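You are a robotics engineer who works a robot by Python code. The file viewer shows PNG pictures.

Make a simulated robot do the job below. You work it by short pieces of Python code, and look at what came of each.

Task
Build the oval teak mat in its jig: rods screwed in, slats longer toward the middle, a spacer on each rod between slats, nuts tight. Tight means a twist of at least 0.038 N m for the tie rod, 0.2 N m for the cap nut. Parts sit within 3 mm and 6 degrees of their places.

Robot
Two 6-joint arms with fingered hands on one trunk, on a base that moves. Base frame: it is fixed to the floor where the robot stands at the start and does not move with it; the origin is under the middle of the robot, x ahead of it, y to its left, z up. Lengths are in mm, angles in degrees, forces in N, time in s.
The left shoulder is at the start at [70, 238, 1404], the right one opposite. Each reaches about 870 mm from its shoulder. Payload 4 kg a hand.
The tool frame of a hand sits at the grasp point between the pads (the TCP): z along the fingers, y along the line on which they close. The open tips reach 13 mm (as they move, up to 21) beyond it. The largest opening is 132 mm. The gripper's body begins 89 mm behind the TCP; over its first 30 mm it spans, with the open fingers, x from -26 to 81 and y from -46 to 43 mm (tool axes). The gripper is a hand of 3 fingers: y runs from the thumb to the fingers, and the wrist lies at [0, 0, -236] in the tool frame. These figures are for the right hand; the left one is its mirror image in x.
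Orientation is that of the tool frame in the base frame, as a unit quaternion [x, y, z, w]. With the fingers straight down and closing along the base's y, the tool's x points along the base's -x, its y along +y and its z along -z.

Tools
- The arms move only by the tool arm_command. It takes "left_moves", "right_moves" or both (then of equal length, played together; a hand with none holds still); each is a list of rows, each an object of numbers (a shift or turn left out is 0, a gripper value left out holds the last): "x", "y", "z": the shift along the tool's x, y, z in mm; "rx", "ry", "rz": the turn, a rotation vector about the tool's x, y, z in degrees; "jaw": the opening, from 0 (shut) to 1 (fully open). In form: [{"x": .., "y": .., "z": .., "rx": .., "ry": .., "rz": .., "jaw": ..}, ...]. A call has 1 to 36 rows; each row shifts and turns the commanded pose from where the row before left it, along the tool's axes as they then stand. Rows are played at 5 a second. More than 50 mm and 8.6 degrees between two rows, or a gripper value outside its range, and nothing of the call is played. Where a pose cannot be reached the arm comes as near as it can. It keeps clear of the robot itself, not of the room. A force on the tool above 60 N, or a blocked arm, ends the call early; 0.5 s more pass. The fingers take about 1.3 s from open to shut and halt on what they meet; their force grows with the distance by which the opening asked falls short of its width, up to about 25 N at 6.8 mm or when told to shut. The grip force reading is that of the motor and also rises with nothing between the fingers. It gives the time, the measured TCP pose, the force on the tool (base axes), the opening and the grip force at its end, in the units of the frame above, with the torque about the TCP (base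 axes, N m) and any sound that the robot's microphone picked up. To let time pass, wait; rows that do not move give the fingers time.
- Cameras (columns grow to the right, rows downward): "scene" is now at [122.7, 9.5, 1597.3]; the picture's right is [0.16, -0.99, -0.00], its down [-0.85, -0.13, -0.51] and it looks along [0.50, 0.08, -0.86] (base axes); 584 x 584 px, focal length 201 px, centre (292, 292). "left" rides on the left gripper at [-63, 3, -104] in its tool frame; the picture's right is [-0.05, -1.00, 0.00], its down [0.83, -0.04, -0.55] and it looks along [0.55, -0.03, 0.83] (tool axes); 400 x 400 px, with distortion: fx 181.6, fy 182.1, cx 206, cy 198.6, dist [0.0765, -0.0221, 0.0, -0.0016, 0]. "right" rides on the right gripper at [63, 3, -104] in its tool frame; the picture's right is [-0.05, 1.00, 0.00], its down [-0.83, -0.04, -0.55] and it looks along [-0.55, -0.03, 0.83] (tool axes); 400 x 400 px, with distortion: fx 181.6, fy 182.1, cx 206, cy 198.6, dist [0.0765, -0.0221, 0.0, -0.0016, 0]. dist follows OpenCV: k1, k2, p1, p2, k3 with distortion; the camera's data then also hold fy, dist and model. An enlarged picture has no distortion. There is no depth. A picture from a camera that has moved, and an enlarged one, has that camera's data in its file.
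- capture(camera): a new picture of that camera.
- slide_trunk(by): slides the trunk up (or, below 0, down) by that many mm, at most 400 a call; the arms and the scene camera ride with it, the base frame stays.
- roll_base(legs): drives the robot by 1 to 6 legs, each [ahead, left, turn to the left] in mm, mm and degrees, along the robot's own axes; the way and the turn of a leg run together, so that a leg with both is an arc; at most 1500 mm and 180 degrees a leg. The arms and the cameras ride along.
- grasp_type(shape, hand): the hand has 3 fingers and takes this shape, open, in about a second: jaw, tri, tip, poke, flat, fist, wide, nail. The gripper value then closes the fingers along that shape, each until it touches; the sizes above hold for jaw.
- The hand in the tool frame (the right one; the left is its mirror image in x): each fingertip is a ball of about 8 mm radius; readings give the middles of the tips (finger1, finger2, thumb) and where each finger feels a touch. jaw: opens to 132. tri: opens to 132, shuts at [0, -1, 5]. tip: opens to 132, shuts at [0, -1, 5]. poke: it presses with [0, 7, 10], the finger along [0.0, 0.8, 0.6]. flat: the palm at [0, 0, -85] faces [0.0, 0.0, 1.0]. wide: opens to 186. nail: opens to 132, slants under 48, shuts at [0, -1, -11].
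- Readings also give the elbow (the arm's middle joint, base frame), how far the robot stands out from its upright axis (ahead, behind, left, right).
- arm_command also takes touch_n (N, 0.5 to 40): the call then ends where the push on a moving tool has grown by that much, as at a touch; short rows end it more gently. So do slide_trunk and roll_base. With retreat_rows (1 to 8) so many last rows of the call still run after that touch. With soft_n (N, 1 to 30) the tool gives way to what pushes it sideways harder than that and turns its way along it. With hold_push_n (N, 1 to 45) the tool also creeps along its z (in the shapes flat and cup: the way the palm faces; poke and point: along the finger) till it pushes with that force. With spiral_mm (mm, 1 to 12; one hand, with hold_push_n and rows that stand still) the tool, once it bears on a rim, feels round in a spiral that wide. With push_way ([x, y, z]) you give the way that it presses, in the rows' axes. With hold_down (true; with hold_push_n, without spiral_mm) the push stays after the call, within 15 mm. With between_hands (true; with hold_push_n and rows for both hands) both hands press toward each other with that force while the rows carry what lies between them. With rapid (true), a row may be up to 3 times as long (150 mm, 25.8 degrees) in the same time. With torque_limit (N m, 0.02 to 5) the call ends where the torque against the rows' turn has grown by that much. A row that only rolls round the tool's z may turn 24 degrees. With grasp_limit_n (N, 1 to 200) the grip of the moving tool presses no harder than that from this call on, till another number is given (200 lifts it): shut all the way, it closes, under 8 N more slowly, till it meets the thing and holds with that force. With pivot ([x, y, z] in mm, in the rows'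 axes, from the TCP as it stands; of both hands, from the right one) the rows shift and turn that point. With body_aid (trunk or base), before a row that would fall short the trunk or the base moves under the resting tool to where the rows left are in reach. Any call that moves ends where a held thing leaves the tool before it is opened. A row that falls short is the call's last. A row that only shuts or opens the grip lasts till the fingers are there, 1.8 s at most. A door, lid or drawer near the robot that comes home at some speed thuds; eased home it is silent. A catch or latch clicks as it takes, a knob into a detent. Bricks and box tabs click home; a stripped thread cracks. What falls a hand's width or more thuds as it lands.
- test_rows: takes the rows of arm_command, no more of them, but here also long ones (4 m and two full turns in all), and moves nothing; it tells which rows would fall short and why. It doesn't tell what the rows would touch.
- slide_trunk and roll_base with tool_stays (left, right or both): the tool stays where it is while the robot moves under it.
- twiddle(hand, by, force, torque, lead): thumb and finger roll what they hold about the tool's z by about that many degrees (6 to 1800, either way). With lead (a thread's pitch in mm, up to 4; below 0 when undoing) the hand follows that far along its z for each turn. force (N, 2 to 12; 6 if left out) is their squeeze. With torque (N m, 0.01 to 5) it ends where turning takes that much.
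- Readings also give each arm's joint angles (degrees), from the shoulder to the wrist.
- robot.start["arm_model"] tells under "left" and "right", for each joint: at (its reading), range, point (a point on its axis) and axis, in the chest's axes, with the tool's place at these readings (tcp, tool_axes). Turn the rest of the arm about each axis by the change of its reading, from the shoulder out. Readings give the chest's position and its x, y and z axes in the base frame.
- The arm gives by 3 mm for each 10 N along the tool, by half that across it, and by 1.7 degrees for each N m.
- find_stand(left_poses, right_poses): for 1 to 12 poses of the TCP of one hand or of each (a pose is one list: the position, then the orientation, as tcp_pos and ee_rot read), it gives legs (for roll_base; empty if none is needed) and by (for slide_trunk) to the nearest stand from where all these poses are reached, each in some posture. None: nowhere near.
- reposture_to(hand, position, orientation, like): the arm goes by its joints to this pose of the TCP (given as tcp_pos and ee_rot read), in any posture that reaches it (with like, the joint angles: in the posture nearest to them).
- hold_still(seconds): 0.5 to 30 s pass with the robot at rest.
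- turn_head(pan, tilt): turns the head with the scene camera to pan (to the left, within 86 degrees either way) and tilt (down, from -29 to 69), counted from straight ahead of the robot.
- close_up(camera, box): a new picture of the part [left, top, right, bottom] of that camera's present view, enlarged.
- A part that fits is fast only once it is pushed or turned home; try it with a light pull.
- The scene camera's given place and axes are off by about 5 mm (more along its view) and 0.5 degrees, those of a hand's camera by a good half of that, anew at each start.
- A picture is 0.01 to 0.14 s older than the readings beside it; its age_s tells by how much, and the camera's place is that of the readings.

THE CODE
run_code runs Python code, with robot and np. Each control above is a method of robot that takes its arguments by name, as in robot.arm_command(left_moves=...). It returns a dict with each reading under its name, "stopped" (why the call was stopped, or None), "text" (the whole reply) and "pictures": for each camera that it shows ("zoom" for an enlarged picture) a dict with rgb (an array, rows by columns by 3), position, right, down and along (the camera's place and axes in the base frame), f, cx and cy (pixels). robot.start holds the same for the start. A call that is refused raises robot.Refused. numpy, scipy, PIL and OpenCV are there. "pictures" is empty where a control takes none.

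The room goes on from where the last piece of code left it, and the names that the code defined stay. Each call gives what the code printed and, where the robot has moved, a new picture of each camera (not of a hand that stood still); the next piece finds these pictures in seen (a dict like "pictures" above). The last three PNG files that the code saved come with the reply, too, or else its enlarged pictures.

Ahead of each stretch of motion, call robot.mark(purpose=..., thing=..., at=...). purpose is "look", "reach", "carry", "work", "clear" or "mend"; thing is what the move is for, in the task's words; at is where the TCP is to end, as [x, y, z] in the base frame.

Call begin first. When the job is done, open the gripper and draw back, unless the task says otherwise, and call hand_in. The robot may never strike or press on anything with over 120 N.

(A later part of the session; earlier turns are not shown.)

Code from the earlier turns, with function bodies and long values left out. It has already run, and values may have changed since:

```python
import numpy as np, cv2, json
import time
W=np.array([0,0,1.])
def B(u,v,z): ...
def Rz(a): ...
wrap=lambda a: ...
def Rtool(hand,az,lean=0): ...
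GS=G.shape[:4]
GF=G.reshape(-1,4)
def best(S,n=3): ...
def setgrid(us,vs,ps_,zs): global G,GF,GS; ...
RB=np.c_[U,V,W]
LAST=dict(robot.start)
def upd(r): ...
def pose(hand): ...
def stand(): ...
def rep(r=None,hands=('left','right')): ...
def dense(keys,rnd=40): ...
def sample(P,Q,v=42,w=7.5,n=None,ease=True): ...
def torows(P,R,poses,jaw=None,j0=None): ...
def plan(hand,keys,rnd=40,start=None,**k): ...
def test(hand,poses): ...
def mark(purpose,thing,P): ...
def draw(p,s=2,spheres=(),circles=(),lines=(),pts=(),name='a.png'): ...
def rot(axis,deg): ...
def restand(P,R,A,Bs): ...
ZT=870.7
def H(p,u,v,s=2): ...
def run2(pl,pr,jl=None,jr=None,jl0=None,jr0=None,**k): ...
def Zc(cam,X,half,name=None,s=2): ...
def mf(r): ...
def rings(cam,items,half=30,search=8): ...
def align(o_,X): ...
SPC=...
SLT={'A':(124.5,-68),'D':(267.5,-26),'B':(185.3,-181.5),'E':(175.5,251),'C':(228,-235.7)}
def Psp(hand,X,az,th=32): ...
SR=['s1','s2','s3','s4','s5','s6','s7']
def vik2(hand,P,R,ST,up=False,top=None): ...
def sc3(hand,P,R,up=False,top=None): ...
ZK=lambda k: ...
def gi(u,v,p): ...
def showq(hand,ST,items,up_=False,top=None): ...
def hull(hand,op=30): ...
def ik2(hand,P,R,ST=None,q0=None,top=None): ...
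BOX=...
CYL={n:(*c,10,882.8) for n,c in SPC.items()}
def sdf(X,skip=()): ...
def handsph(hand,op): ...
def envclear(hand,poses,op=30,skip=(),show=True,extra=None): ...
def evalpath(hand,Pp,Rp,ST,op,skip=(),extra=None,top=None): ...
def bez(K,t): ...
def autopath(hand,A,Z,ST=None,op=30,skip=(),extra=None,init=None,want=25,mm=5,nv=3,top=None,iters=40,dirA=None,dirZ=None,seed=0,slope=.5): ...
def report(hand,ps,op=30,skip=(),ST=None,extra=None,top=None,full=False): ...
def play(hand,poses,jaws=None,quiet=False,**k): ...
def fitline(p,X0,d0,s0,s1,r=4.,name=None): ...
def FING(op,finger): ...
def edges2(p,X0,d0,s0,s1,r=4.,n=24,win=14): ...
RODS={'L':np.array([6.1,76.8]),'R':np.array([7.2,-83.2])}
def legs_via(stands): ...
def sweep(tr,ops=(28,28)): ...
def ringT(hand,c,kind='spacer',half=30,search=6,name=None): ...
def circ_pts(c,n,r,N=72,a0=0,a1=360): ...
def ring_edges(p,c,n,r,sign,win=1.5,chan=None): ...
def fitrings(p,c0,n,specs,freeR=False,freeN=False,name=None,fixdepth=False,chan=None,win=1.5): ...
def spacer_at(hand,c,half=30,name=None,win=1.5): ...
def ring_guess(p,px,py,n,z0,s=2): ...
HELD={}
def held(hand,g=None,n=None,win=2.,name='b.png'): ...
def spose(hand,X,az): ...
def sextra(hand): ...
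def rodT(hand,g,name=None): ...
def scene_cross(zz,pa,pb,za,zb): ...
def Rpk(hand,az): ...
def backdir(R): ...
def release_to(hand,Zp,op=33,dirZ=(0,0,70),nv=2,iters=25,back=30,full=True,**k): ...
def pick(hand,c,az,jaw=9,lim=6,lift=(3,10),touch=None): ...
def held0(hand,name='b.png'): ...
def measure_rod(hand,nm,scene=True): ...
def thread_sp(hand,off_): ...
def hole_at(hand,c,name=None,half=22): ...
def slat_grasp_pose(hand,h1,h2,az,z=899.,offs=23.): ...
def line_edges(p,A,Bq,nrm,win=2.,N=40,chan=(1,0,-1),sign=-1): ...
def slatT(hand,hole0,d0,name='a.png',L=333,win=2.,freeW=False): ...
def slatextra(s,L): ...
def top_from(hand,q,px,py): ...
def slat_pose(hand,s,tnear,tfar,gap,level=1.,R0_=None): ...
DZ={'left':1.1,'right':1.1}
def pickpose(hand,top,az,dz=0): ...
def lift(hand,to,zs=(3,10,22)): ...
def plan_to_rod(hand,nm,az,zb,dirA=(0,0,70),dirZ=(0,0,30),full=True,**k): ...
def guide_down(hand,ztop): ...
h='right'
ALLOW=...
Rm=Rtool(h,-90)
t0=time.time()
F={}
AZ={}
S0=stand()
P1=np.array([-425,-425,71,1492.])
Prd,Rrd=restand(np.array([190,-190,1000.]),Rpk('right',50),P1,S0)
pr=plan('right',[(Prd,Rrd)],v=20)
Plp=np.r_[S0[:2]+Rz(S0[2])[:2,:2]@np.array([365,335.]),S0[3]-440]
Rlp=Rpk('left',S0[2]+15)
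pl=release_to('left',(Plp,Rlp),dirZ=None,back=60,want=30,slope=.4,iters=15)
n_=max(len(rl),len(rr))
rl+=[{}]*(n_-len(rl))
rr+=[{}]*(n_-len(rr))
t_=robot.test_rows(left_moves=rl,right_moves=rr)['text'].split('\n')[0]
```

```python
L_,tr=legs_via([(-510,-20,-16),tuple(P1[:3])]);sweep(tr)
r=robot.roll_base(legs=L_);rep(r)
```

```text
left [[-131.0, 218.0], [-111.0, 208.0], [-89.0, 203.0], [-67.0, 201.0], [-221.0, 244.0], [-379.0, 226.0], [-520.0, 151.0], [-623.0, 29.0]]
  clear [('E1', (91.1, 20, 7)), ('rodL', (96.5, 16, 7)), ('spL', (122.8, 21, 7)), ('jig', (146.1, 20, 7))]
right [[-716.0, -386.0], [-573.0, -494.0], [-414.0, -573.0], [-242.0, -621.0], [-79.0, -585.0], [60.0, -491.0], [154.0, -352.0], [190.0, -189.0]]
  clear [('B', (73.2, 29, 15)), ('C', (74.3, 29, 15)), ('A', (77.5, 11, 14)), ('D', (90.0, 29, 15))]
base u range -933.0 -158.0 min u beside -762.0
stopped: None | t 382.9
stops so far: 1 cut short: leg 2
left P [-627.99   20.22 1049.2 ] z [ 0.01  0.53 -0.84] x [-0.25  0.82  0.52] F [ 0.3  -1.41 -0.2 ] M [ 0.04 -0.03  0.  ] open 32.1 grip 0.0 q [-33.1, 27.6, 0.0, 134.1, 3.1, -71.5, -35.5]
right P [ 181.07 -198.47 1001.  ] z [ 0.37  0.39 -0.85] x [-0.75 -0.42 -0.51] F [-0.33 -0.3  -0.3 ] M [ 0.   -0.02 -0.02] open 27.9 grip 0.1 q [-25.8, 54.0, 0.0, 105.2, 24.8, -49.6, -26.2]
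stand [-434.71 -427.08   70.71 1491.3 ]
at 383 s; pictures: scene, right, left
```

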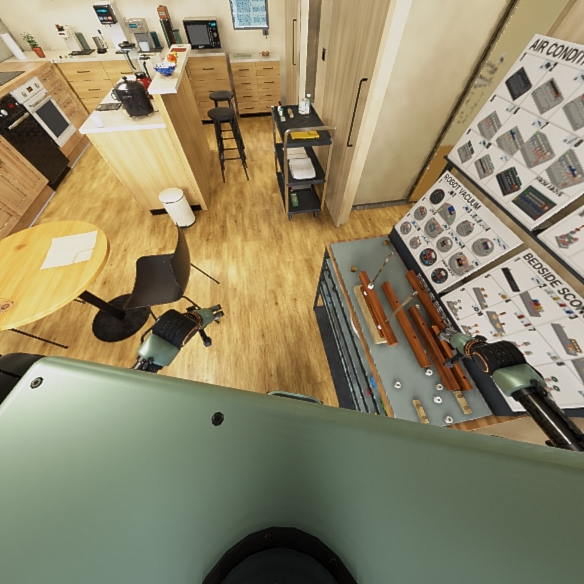

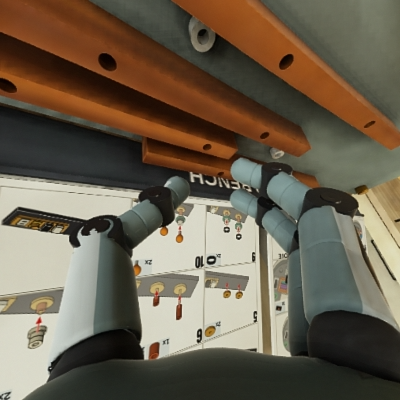

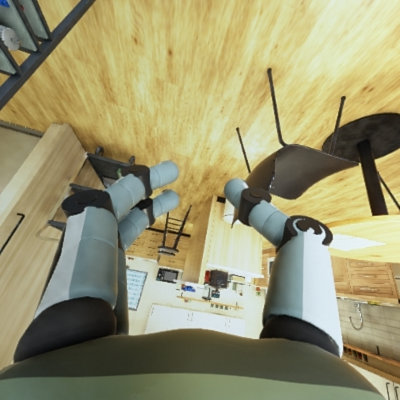

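```python
h='right'
HOL={'A1':(123,12),'A2':(126,-148),'B1':(186.5,-101.5),'B2':(184,-261.4),'C1':(227.1,-155.7),'C2':(228.8,-315.7),'D1':(266.8,54),'D2':(268.2,-105.9)}
it={n:((*c,910.8),'hole') for n,c in HOL.items()};it.update({n:((*SPC[n],882.8),'spacer') for n in SR})
a=rings('scene',it)
for n in it:
    try: b=rings('right',{n:it[n]})[n]
    except Exception as e: b=None
    print(n,it[n][0][:2],'scene',None if a[n] is None else (a[n][0][:2].round(1),float(a[n][1])),'hand',None if b is None else (b[0][:2].round(1),float(b[1])))
zz=Zc('scene',(220,-40,890),30,'a.png',2)
```

```text
A1 (123, 12) scene (array([121.9,  15.5]), 0.7) hand (array([122.4,  12. ]), 0.49)
A2 (126, -148) scene (array([ 123.5, -144.6]), 0.73) hand (array([ 123.7, -145.7]), 0.62)
B1 (186.5, -101.5) scene (array([184.4, -99.6]), 0.76) hand (array([ 184.9, -101.1]), 0.67)
B2 (184, -261.4) scene (array([ 181.9, -259.7]), 0.64) hand (array([ 182. , -261.3]), 0.76)
C1 (227.1, -155.7) scene (array([ 220.8, -160.9]), 0.51) hand (array([ 225.3, -155.8]), 0.6)
C2 (228.8, -315.7) scene (array([ 226.3, -314. ]), 0.71) hand (array([ 226.8, -316.1]), 0.71)
D1 (266.8, 54) scene (array([264.8,  56.2]), 0.66) hand (array([264.3,  51.9]), 0.11)
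D2 (268.2, -105.9) scene (array([ 265.8, -104. ]), 0.69) hand (array([ 266.3, -106.1]), 0.59)
s1 (-1.3, -297.2) scene (array([  -3.8, -295.4]), 0.73) hand None
s2 (123.3, -427.6) scene (array([ 120.6, -425.5]), 0.77) hand None
s3 (118.8, -366.5) scene (array([ 116.1, -364.5]), 0.73) hand None
s4 (146.2, -329.3) scene (array([ 143.5, -327.4]), 0.8) hand None
s5 (134.9, -276) scene (array([ 132.3, -274.2]), 0.76) hand None
s6 (150.7, -201.5) scene (array([ 148., -200.]), 0.16) hand (array([ 148.4, -201.5]), 0.52)
s7 (225.6, -12) scene (array([223.4, -10.3]), 0.66) hand (array([224., -13.]), 0.68)
at 383 s; pictures: a.png
```

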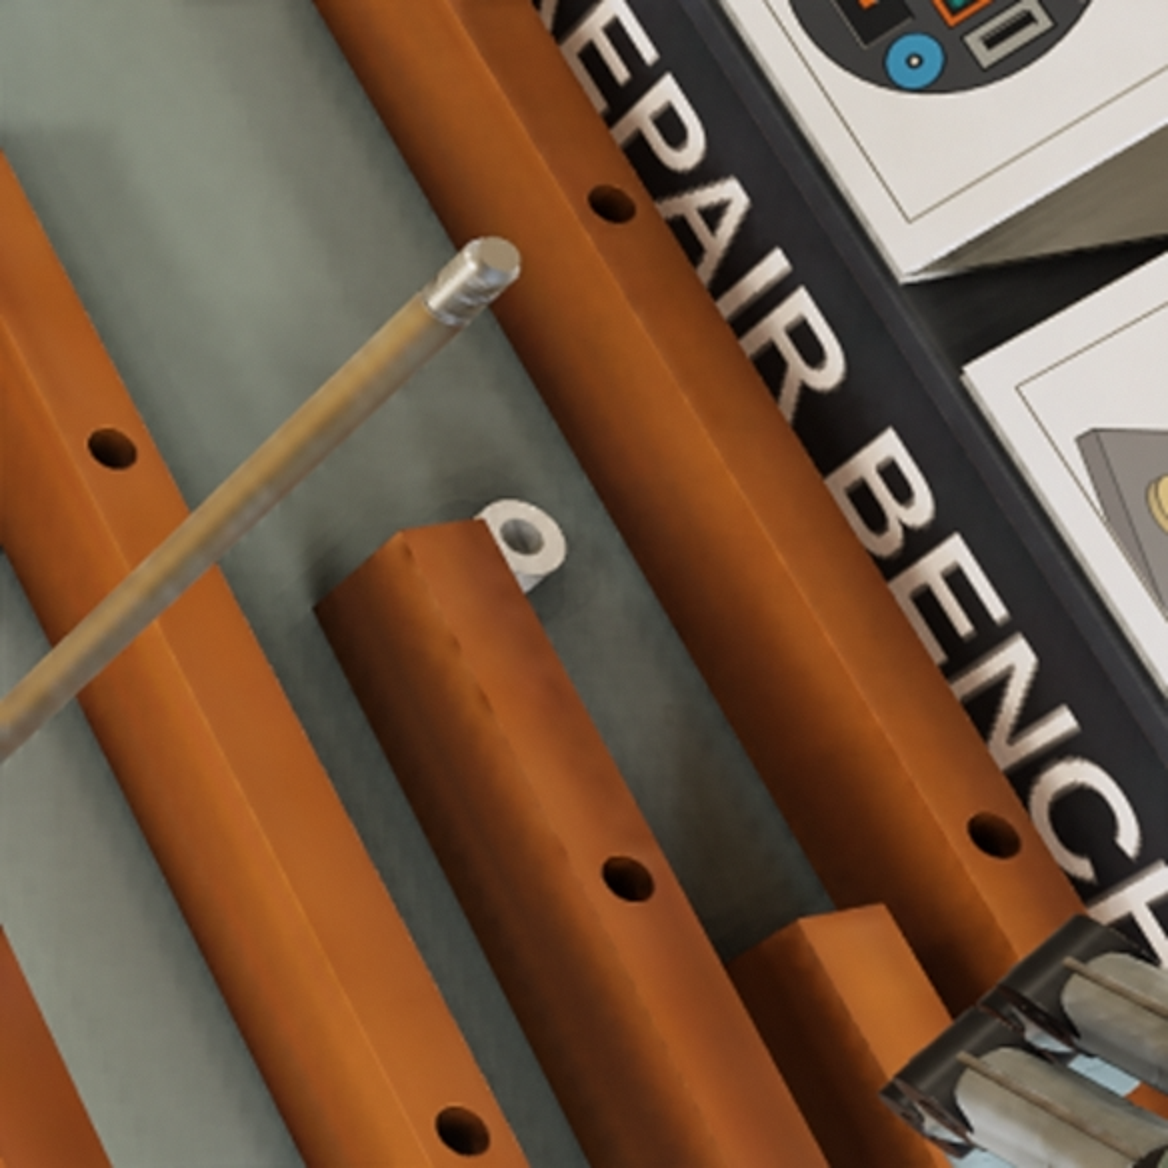

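```python
BOX.update(A=(123,-65.7,.5,192,10,ZT,910.8),B=(183.5,-181.2,-1.04,166.5,10,ZT,910.8),C=(226,-236,.54,120,10,ZT,910.8),D=(265.8,-26,.4,192,10,ZT,910.8),strip=(303.5,0,0,480,14.5,ZT,935))
for n in SR: SPC[n]=(SPC[n][0]-2.1,SPC[n][1]);CYL[n]=(*SPC[n],9.6,882.8)
for a in range(20,56,5):
    Pq,Rq=pickpose(h,(*SPC['s7'],882.8),a);print(a,envclear(h,[(Pq+W*z_,Rq) for z_ in (45,30,15,0)],28,skip=('s7',),show=False)[:3],np.round(ik2(h,Pq,Rq)[1:]))
Z_=pickpose(h,(*SPC['s7'],882.8),37,48)
ps=sample(*autopath(h,pose(h),Z_,op=28,dirZ=(0,-10,30),nv=2,iters=15,want=35),v=36);report(h,ps,28,full=True);test(h,ps)
```

```text
20 [('B', (4.0, 34, 3)), ('D', (10.6, 20, 2)), ('A', (18.8, 0, 3))] [ 4. 18.]
25 [('B', (8.0, 35, 3)), ('D', (12.4, 20, 2)), ('A', (18.8, 0, 3))] [ 7. 26.]
30 [('B', (12.1, 35, 3)), ('D', (13.1, 29, 2)), ('A', (18.8, 0, 3))] [ 9. 34.]
35 [('D', (11.2, 29, 3)), ('B', (16.5, 35, 3)), ('A', (18.8, 0, 3))] [10. 44.]
40 [('D', (9.3, 29, 3)), ('B', (15.4, 12, 2)), ('A', (18.8, 0, 3))] [11. 53.]
45 [('D', (7.5, 29, 2)), ('B', (13.3, 12, 2)), ('A', (18.8, 0, 3))] [11. 63.]
50 [('D', (5.9, 29, 3)), ('B', (11.0, 16, 3)), ('A', (18.9, 0, 3))] [11. 73.]
55 [('D', (4.4, 29, 3)), ('B', (7.6, 16, 3)), ('A', (19.9, 0, 3))] [11. 82.]
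[[ 185 -184  996  -23   50  103   24  -51  -29   15  102   70]
 [ 192 -155  988  -14   43   98   22  -54  -35   19  102   62]
 [ 200 -125  983   -7   37   92   19  -57  -39   21  102   56]
 [ 208  -95  979    0   32   86   16  -58  -41   24  102   52]
 [ 216  -66  973    7   28   78   13  -58  -43   26   90   48]
 [ 222  -37  962   14   24   69    8  -56  -44   28   70   38]
 [ 226  -19  948   20   21   61    4  -53  -43   23   57   27]
 [ 226  -13  939   22   20   56    1  -52  -42   20   52   20]]
8 rows; margin 14.8 (row 0), arm 52, hand 20 (row 7), jump 9 end q [ 22.  20.   0.  56.   1. -52. -42.]
every row is in reach
right fingertips at the last pose, as now bent (base frame): [[646.0, 65.0, 930.0], [663.0, 77.0, 943.0], [684.0, 38.0, 932.0]]
at 383 s; pictures: scene
```

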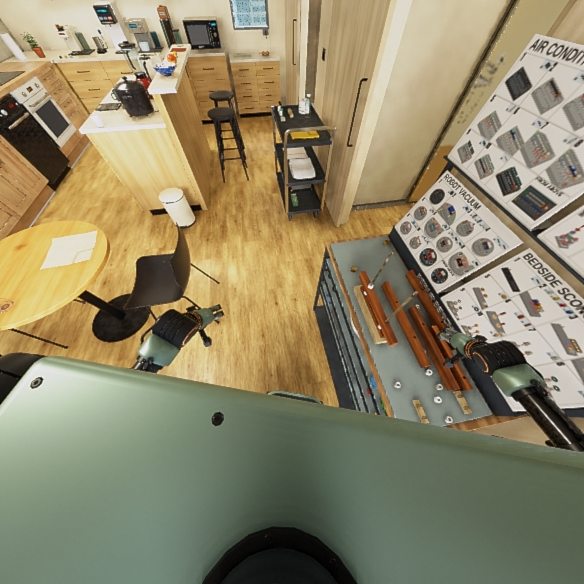

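```python
mark('reach','spacer',Z_[0]);r=play(h,ps)
c,e=spacer_at(h,(*SPC['s7'],882.8),name='a.png');print(c,e)
print(rings('right',{k:it[k] for k in ('B1','D1','D2')}))
zz=Zc('scene',(130,-60,1000),55,'b.png',1)
```

```text
stopped: None | t 385.6
right joints allow a turn about the tool's z of: [210.0, -130.0] stops so far: 1
right P [227.19 -15.13 938.4 ] z [ 0.44  0.3  -0.85] x [-0.82 -0.24 -0.52] F [ 0.39 -0.37  0.1 ] M [ 0.   -0.02  0.01] open 27.9 grip 0.0 q [22.6, 19.4, 0.0, 55.3, 1.1, -51.3, -42.0]
stand [-434.99 -426.97   70.71 1491.3 ]
[226.11 -12.07 881.76] 0.01293954675341924
{'B1': (array([ 185.88, -102.2 ,  910.8 ]), np.float64(0.71)), 'D1': (array([268.84,  48.35, 910.8 ]), np.float64(0.29)), 'D2': (array([ 268.1 , -106.49,  910.8 ]), np.float64(0.78))}
at 386 s; pictures: scene, right, a.png, b.png
```

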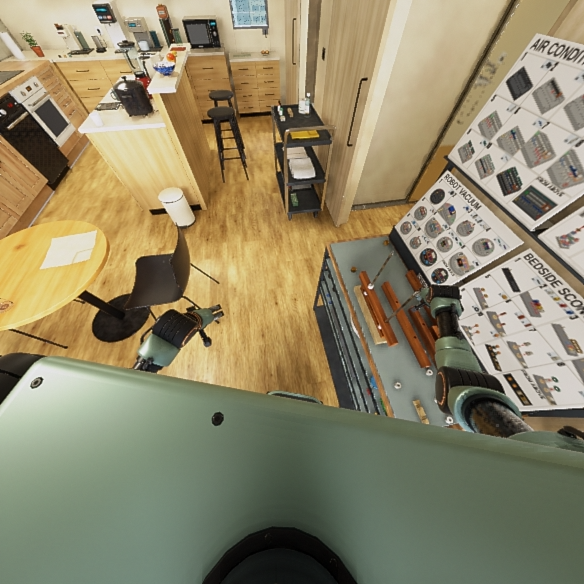

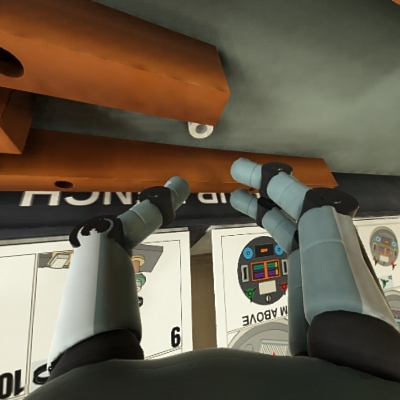

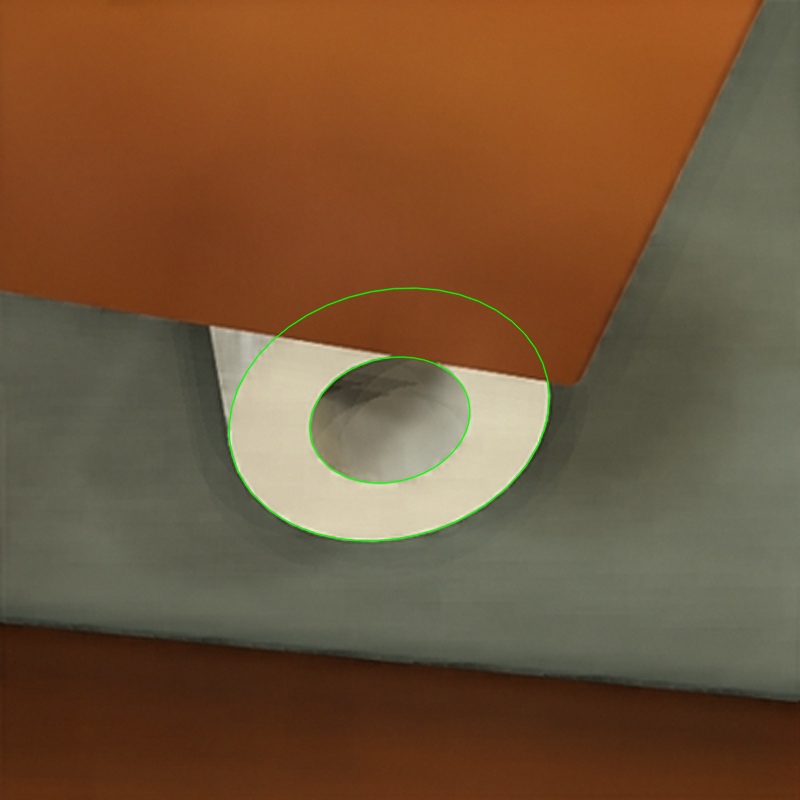

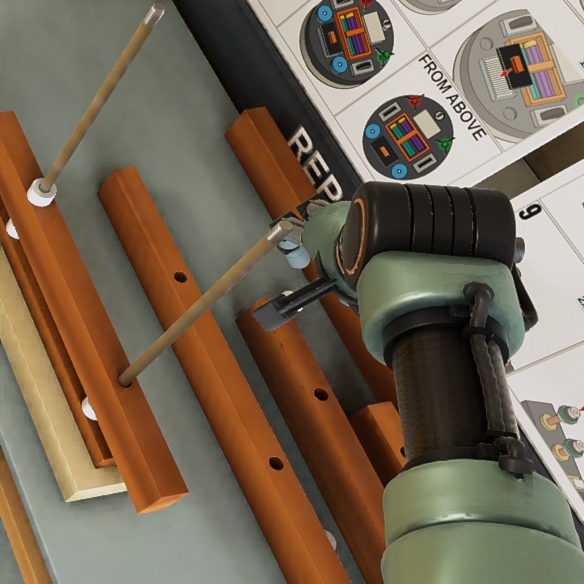

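```python
DZ['right']=1.5
r=pick(h,c,37);print(LAST['right_fingertips'])
```

```text
shift [  1.55   1.62 -48.17]
down None [-0.78  1.41  0.57] [-0.56  0.22  0.1 ] None
shut 11.5 2.9 [[11.1, 11.2, 8.0], None, [2.1, -7.0, 5.0]] [-0.39  0.91  1.3 ]
[[13.0, 16.2, 4.5], [-12.2, 13.2, 4.5], [0.0, -13.7, 3.8]]
at 388 s; pictures: scene, right
```

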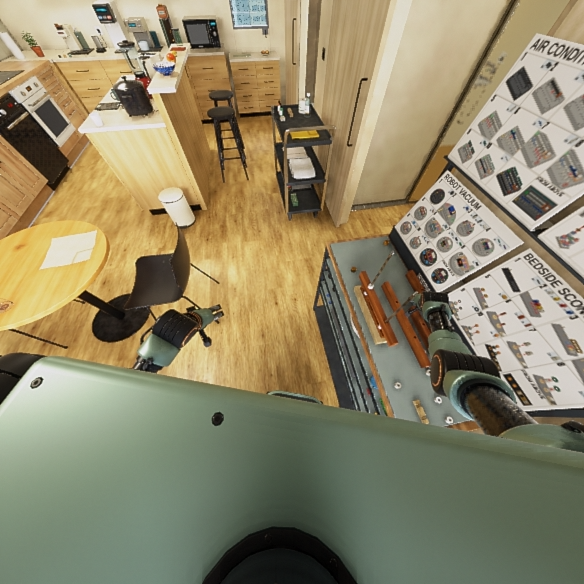

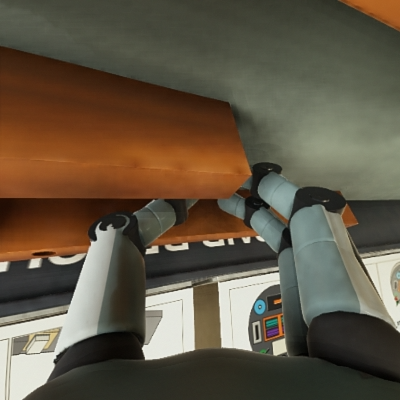

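```python
P,R=pose(h);r=play(h,[(P-W*1.2,R),(P-W*2.2,R)]);print(r.get('right_touch'),LAST['right_fingertips'])
lift(h,(7,-83,1218),zs=(3,11,26,40));del CYL['s7']
```

```text
stopped: None | t 389.0
right joints allow a turn about the tool's z of: [210.0, -130.0] stops so far: 1
right P [227.59 -11.42 890.1 ] z [ 0.44  0.3  -0.84] x [-0.82 -0.24 -0.52] F [-0.46 -0.89  4.7 ] M [0.09 0.11 0.03] open 11.6 grip 6.1 q [29.5, 17.1, 0.0, 35.8, -2.2, -38.2, -41.8]
stand [-434.99 -426.97   70.61 1491.1 ]
[[13.0, 11.9, 9.7], None, [2.2, -6.9, 4.2]] [[13.0, 16.2, 4.5], [-11.1, 11.0, 4.2], [0.8, -13.3, 4.5]]
stopped: None | t 390.2
right joints allow a turn about the tool's z of: [210.0, -130.0] stops so far: 1
right P [227.93 -12.74 927.4 ] z [ 0.44  0.3  -0.85] x [-0.82 -0.24 -0.51] F [ 0.43 -0.28 -0.3 ] M [-0.05 -0.04  0.01] open 10.6 grip 3.1 q [24.3, 18.8, 0.0, 51.1, 0.5, -48.7, -42.2]
stand [-434.99 -426.97   70.71 1491.6 ]
[[9.8, 9.7, 4.7], None, [1.9, -7.5, 5.5]] [[12.6, 16.1, 6.1], [-11.8, 11.5, 5.0], [0.3, -12.9, 4.1]]
held [6.74 2.1  5.99] [-0.47  0.21 -0.86] rms 0.028 axis in bench [-0.07  0.06  1.  ]
at 390 s; pictures: scene, right, b.png
```

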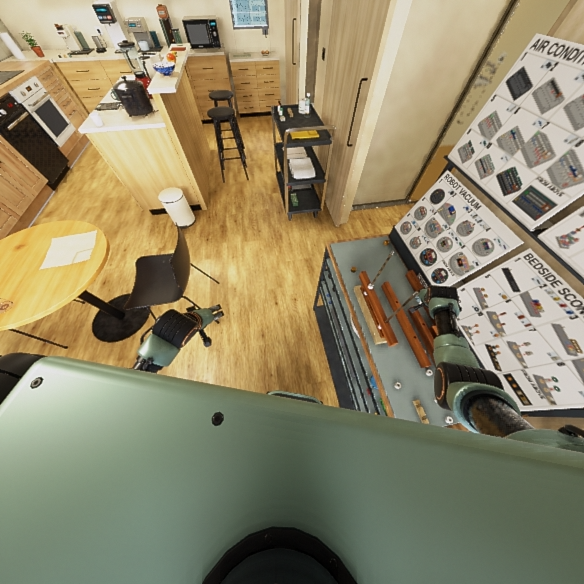

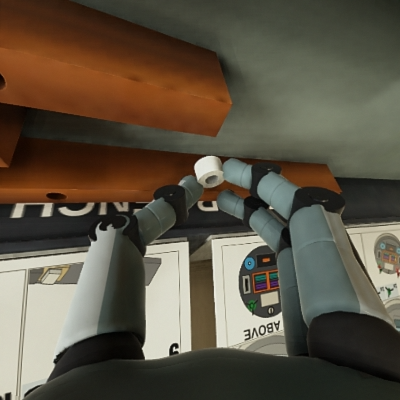

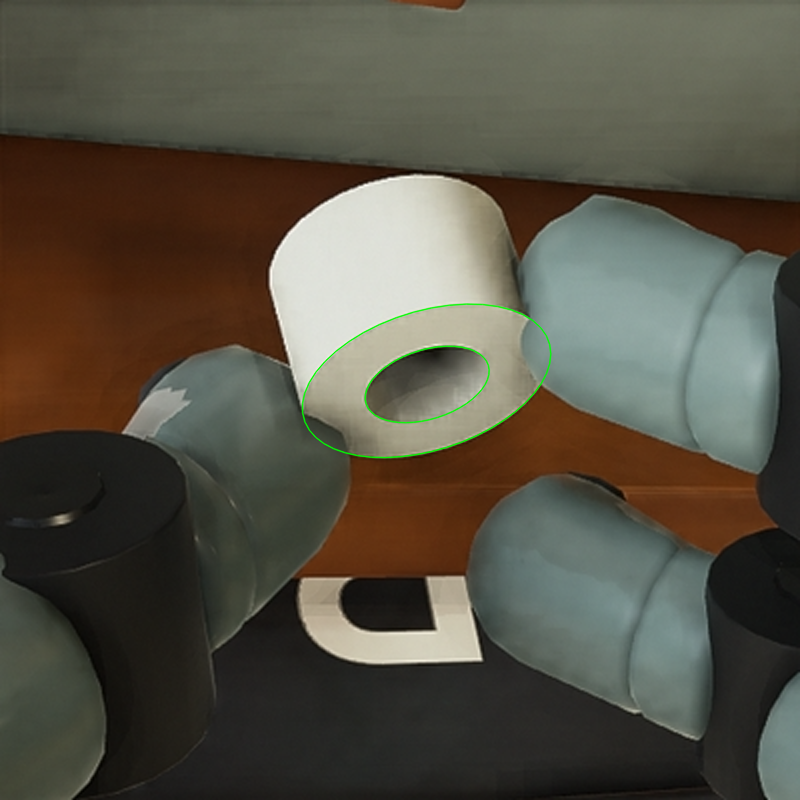

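```python
DZ['right']=.4
for az in (75,85,95,105): print(az,[np.round(ik2(h,*spose(h,(*RODS['R'],z_),az))[1:]) for z_ in (1230,1190,981)])
ps,ok=plan_to_rod(h,'R',90,981,dirZ=(10,-25,25),init=[[20,-40,40],[30,-60,60]])
```

```text
75 [array([ 10., 102.]), array([ 12., 102.]), array([ 30., 102.])]
85 [array([ 11., 102.]), array([ 14., 102.]), array([ 28., 102.])]
95 [array([  9., 102.]), array([ 12., 102.]), array([ 26., 102.])]
105 [array([  9., 102.]), array([ 11., 102.]), array([ 25., 102.])]
6 rows; margin 12.6 (row 0), arm 102, hand 8 (row 5), jump 7 end q [-11.  26.   0. 104.  36. -63. -86.]
[[ 226  -14  946   21   21   59    6  -52  -46   22   61   22]
 [ 215  -19  983   16   25   70   14  -59  -51   28   71   48]
 [ 200  -25 1018   13   28   80   20  -65  -53   26   81   79]
 [ 184  -30 1053   11   32   89   26  -70  -55   24   97   75]
 [ 168  -35 1087    9   36   96   31  -75  -56   22  102   72]
 [ 150  -40 1120    8   40  102   36  -78  -56   20  102   68]
 [ 129  -46 1153    8   44  108   42  -81  -56   18  102   66]
 [ 107  -53 1183    7   48  114   48  -83  -56   16  102   53]
 [  80  -63 1208    6   53  119   54  -84  -54   13  102   41]
 [  49  -76 1227    4   59  125   59  -82  -52   10  102   29]
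 [  22  -85 1232    2   62  130   61  -80  -52    9  102   19]
 [  12  -81 1226    2   59  130   60  -81  -54   11  102   12]]
12 rows; margin 9.0 (row 10), arm 61, hand 12 (row 11), jump 12 end q [  2.  59.   0. 130.  60. -81. -54.]
every row is in reach
at 390 s; pictures: scene
```

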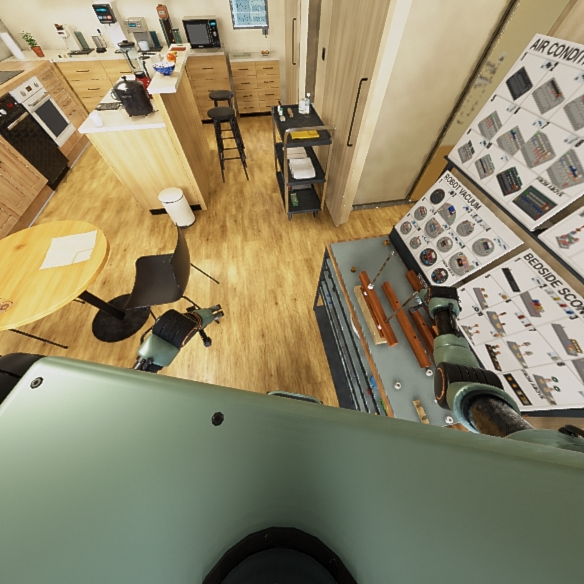

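```python
mark('carry','spacer',ps[-1][0]);r=play(h,ps);print(r.get('right_touch'))
off_=measure_rod(h,'R');print(off_)
```

```text
stopped: None | t 393.1
right joints allow a turn about the tool's z of: [220.0, -110.0] stops so far: 1
right P [  13.62  -79.67 1225.8 ] z [-0.04  0.51 -0.86] x [-0.35 -0.81 -0.47] F [0.89 0.08 1.1 ] M [0.   0.   0.01] open 10.5 grip 3.1 q [4.7, 54.5, 0.0, 129.0, 58.5, -84.9, -56.1]
stand [-434.99 -426.97   70.61 1491.6 ]
[[9.7, 9.0, 5.4], None, [2.0, -7.2, 5.1]]
held [6.18 2.1  6.12] [-0.47  0.21 -0.86] rms 0.019 axis in bench [0.   0.01 1.  ]
 rod [   6.95  -80.15 1184.56] offset [ -2.28   0.92 -21.54]
 rod [   6.8   -82.04 1186.38] offset [ -2.43  -0.96 -19.73]
 rod [   6.95  -80.15 1184.56] offset [ -2.28   0.93 -21.55]
 by height [   6.5   -83.92 1188.2 ] [ -2.73  -2.84 -17.9 ]
[ -2.39  -0.02 -20.63]
at 393 s; pictures: scene, right, a.png, c.png
```

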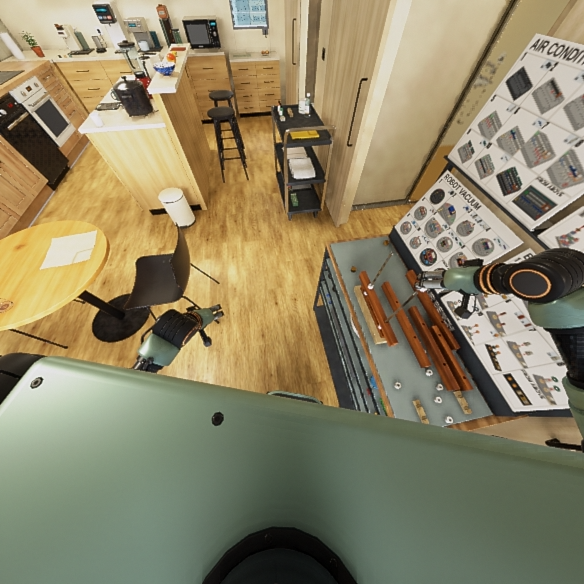

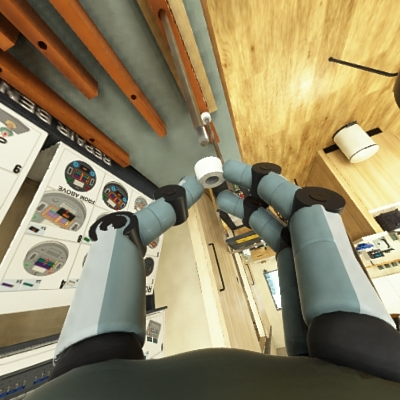

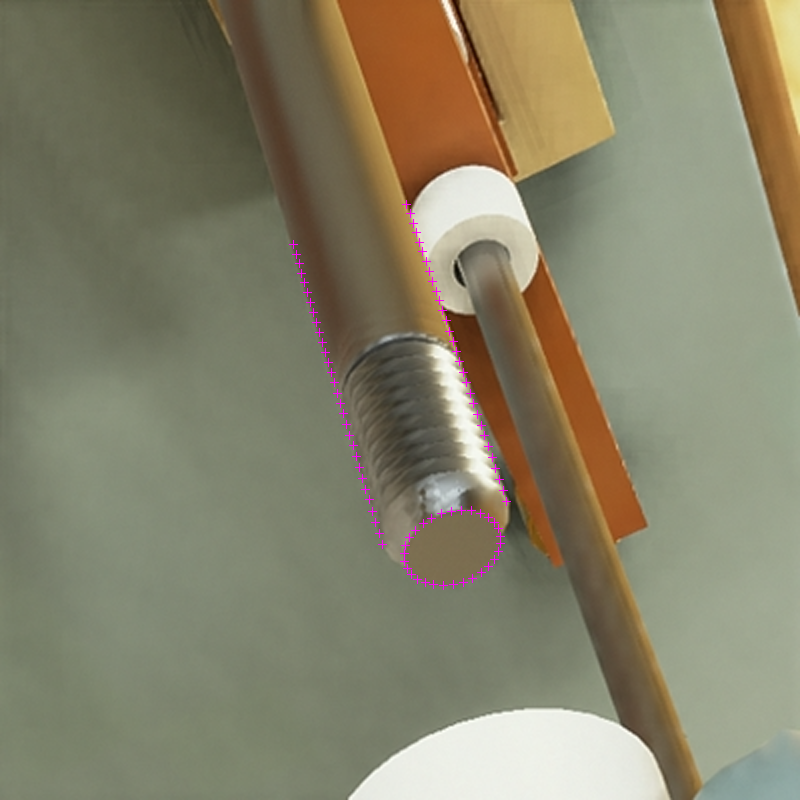

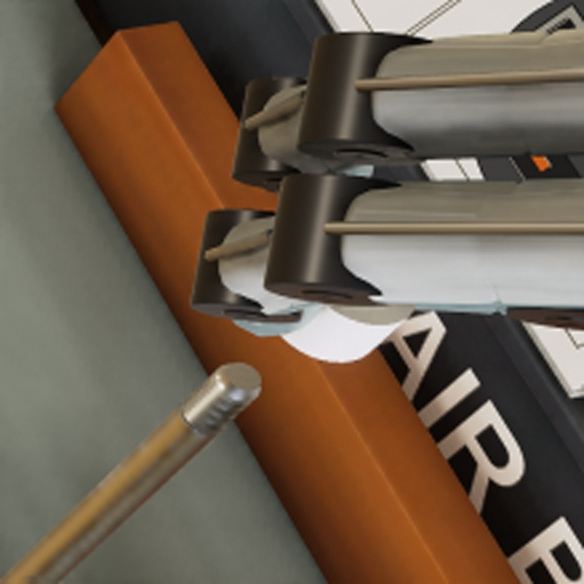

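```python
def scene_overlay(hand,zz,rodpx,t_world,name='b.png',s=2):
    """scene picture shifted so that the rod's top lies at t_world; the held spacer drawn from the hand's reading"""
    za,_=align(H(zz,*rodpx,1),t_world);P,R=pose(hand);c,n=HELD[hand];c=P+R@c;n=RB@(R@n)
    draw(za,s,circles=[(B(*c),n,9.6),(B(*c)-12*n,n,9.6),(B(*t_world),W,3)],name=name);return za
zz=Zc('scene',(*RODS['R'],1203),14,'c.png',1)
```

```text
at 393 s; pictures: c.png
```

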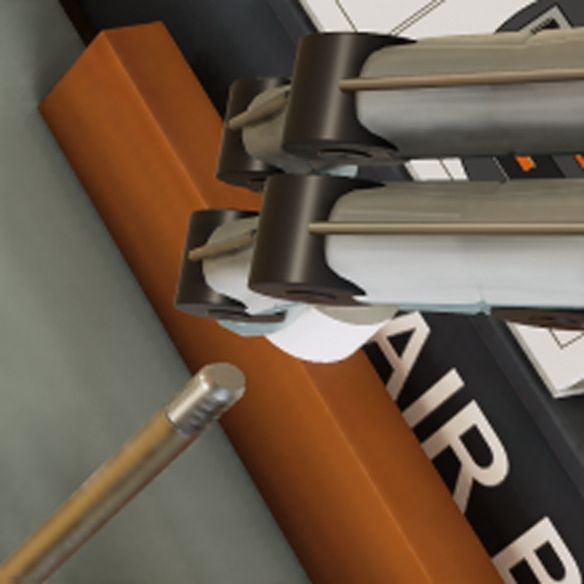

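```python
scene_overlay(h,zz,(224,378),np.array([6.7,-82.9,1187.2]),'a.png');scene_overlay(h,zz,(224,378),np.array([6.95,-80.15,1184.6]),'b.png');
```

```text
at 393 s; pictures: a.png, b.png
```

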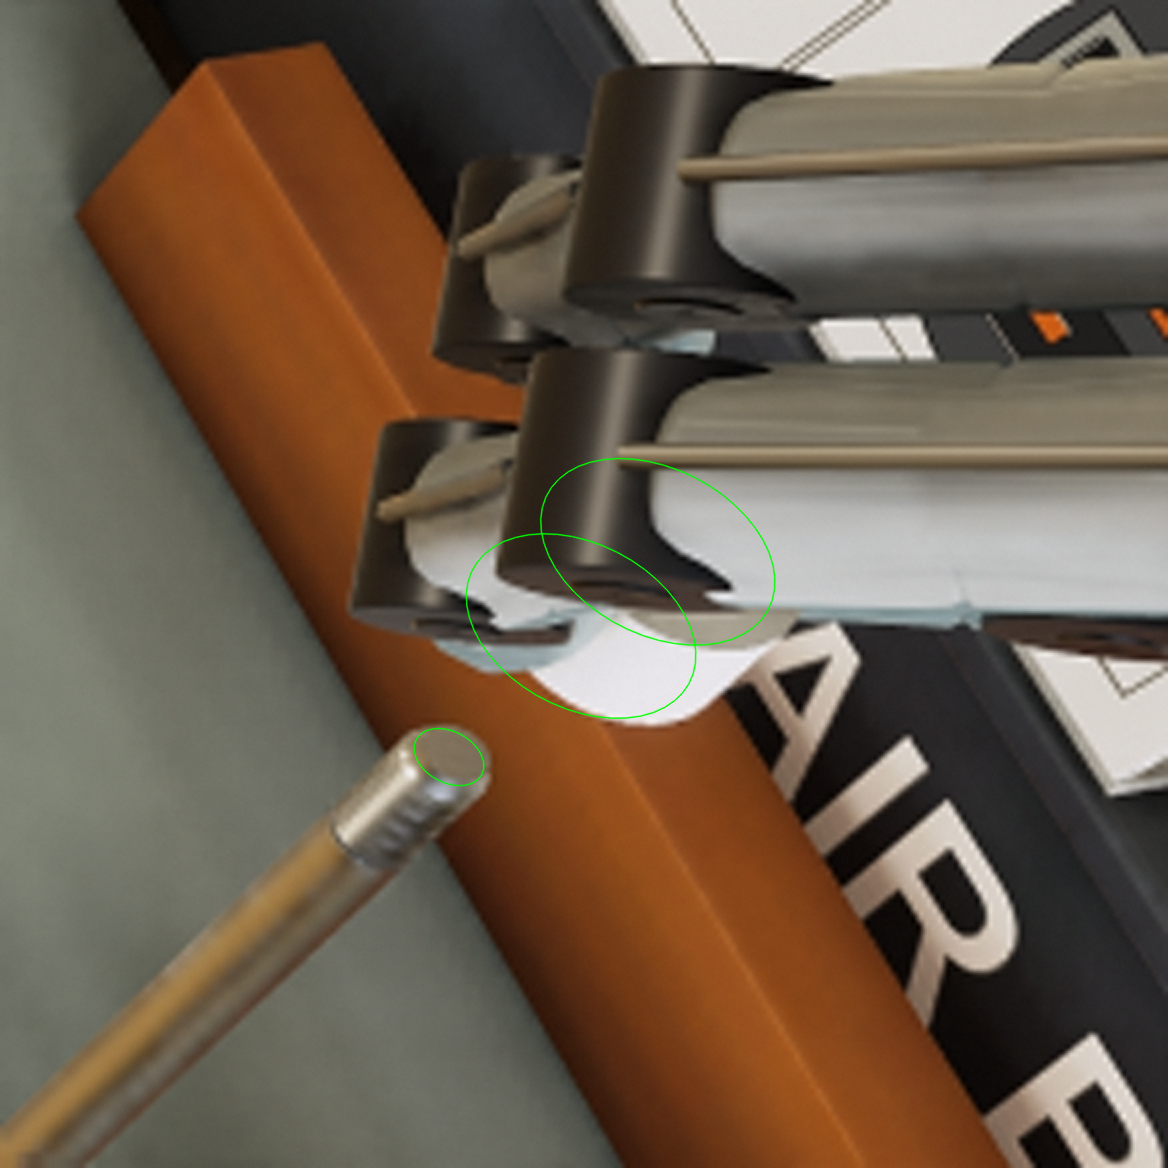

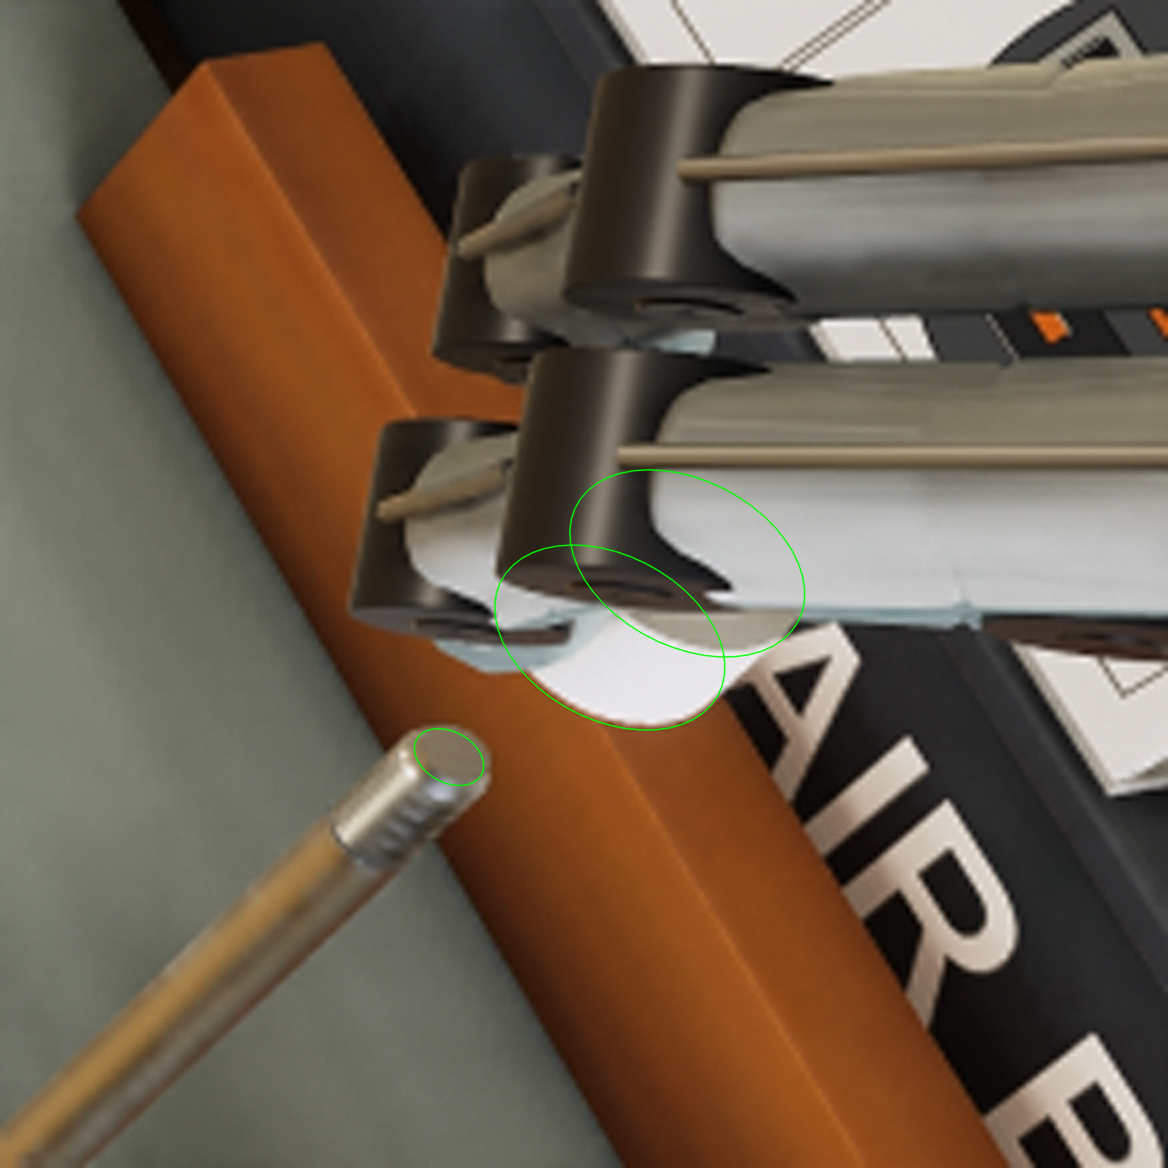

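```python
import inspect
r=thread_sp('right',np.array([-2.35,0.1,-20.7]))
print(r['stopped'])
if not r['stopped']:
    r=guide_down('right',966.8+14.3)
    print(r['stopped'], pose('right')[0])
```

```text
stopped: None | t 395.4
right joints allow a turn about the tool's z of: [230.0, -110.0] stops so far: 1
right P [  10.47  -81.11 1192.3 ] z [-0.04  0.51 -0.86] x [-0.35 -0.81 -0.46] F [-0.98 -0.58 -0.1 ] M [-0.    0.02 -0.01] open 9.6 grip 3.4 q [0.6, 49.7, 0.0, 127.6, 53.1, -83.2, -59.6]
stand [-434.99 -426.97   70.61 1491.6 ]
[[10.1, 9.0, 4.8], None, [2.2, -6.9, 5.0]]
held [6.43 1.76 5.61] [-0.48  0.21 -0.85] rms 0.028 axis in bench [0.01 0.01 1.  ]
None
stopped: None | t 397.8
right joints allow a turn about the tool's z of: [250.0, -80.0] stops so far: 1
right P [ 12.06 -79.81 987.9 ] z [-0.04  0.51 -0.86] x [-0.35 -0.81 -0.47] F [-0.52  0.31  0.  ] M [ 0.03 -0.01  0.02] open 9.6 grip 3.0 q [-9.0, 24.9, 0.0, 103.8, 34.9, -64.4, -85.9]
stand [-434.99 -426.97   70.61 1491.6 ]
[[9.4, 8.8, 5.2], None, [2.0, -6.4, 5.4]]
None [ 12.06 -79.81 987.9 ]
at 398 s; pictures: scene, right, b.png
```

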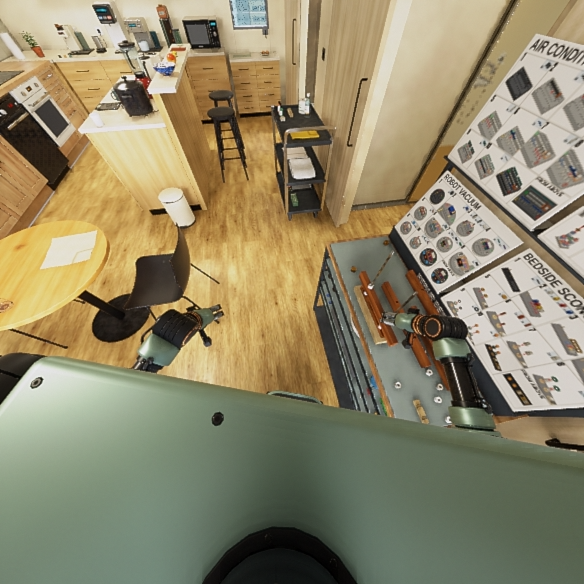

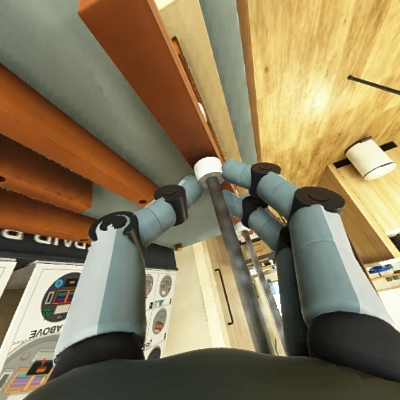

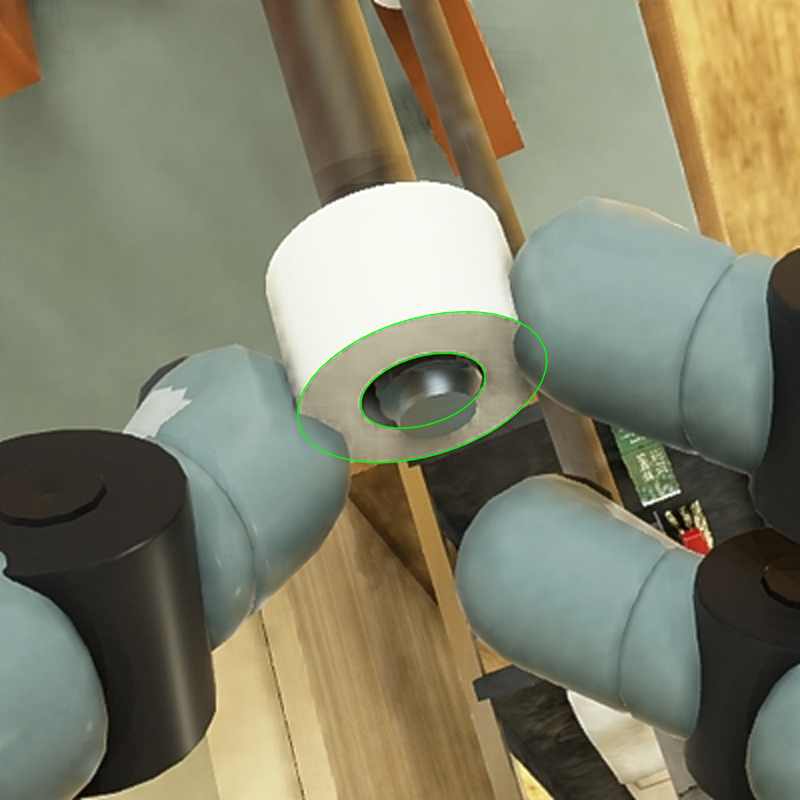

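```python
Rm=Rtool('right',-90)
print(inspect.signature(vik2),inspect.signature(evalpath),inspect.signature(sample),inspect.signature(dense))
setgrid(np.arange(-600,-340,15),np.arange(-520,-300,15),np.arange(65,110,3),[1490])
PA_,RA_g=slat_grasp_pose('right',(122.3,14.3),(123.7,-145.7),-90);print(PA_)
mid=np.array([6.6,-3.2-23,0])
items={'jb':(PA_,Rm),'jbu':(PA_+W*50,Rm),'jt':(mid+W*1226,Rm),'jt2':(mid+W*1233+np.array([48,0,0]),Rm),'jm':(mid+W*1100,Rm),'jl':(mid+W*1006,Rm)}
F={}
for n,(P,R) in items.items():
    q,m,cl=vik2('right',P,R,GF,False,None);F[n]=(m.max(0).reshape(GS),cl.reshape(GS))
M=np.min([F[n][0] for n in F],0);C=np.min([F[n][1] for n in F],0)
for k in (2,3,4,6):
    S=np.minimum(M,C/k);b=best(S,4);print(k,b)
    u,v,p,z=b[0][0];showq('right',(u,v,p,z),items)
```

```text
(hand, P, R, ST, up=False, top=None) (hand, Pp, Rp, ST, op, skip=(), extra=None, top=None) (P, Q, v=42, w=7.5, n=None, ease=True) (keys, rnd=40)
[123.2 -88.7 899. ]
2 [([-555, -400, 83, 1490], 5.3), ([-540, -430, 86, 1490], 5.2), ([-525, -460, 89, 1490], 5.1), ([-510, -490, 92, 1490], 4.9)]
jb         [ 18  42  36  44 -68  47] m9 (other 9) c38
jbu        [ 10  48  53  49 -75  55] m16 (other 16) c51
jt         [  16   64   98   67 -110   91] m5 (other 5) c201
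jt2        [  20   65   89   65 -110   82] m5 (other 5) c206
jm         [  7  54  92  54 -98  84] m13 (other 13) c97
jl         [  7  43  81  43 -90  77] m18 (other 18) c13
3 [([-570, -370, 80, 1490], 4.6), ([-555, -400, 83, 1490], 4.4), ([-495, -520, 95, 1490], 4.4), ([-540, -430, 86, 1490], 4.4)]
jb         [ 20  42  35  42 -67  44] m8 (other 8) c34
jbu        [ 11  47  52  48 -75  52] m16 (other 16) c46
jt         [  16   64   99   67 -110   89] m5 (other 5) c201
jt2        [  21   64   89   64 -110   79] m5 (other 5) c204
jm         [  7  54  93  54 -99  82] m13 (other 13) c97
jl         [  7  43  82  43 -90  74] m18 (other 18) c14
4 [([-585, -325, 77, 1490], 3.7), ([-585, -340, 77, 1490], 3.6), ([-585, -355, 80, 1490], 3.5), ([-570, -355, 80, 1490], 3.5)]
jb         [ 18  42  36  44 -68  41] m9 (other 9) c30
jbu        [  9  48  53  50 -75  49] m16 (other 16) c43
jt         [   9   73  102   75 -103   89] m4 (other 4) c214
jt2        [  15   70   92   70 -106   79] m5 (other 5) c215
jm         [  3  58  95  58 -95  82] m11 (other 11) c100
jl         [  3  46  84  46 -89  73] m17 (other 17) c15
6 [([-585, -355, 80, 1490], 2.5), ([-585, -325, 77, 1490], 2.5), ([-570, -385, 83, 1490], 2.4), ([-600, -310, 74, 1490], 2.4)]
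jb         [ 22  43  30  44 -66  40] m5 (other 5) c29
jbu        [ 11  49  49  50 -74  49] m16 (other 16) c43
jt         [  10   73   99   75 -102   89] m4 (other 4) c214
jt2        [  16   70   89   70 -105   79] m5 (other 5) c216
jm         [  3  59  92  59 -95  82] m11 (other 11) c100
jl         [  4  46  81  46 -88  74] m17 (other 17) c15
at 398 s; pictures: none, as the robot has not moved
```

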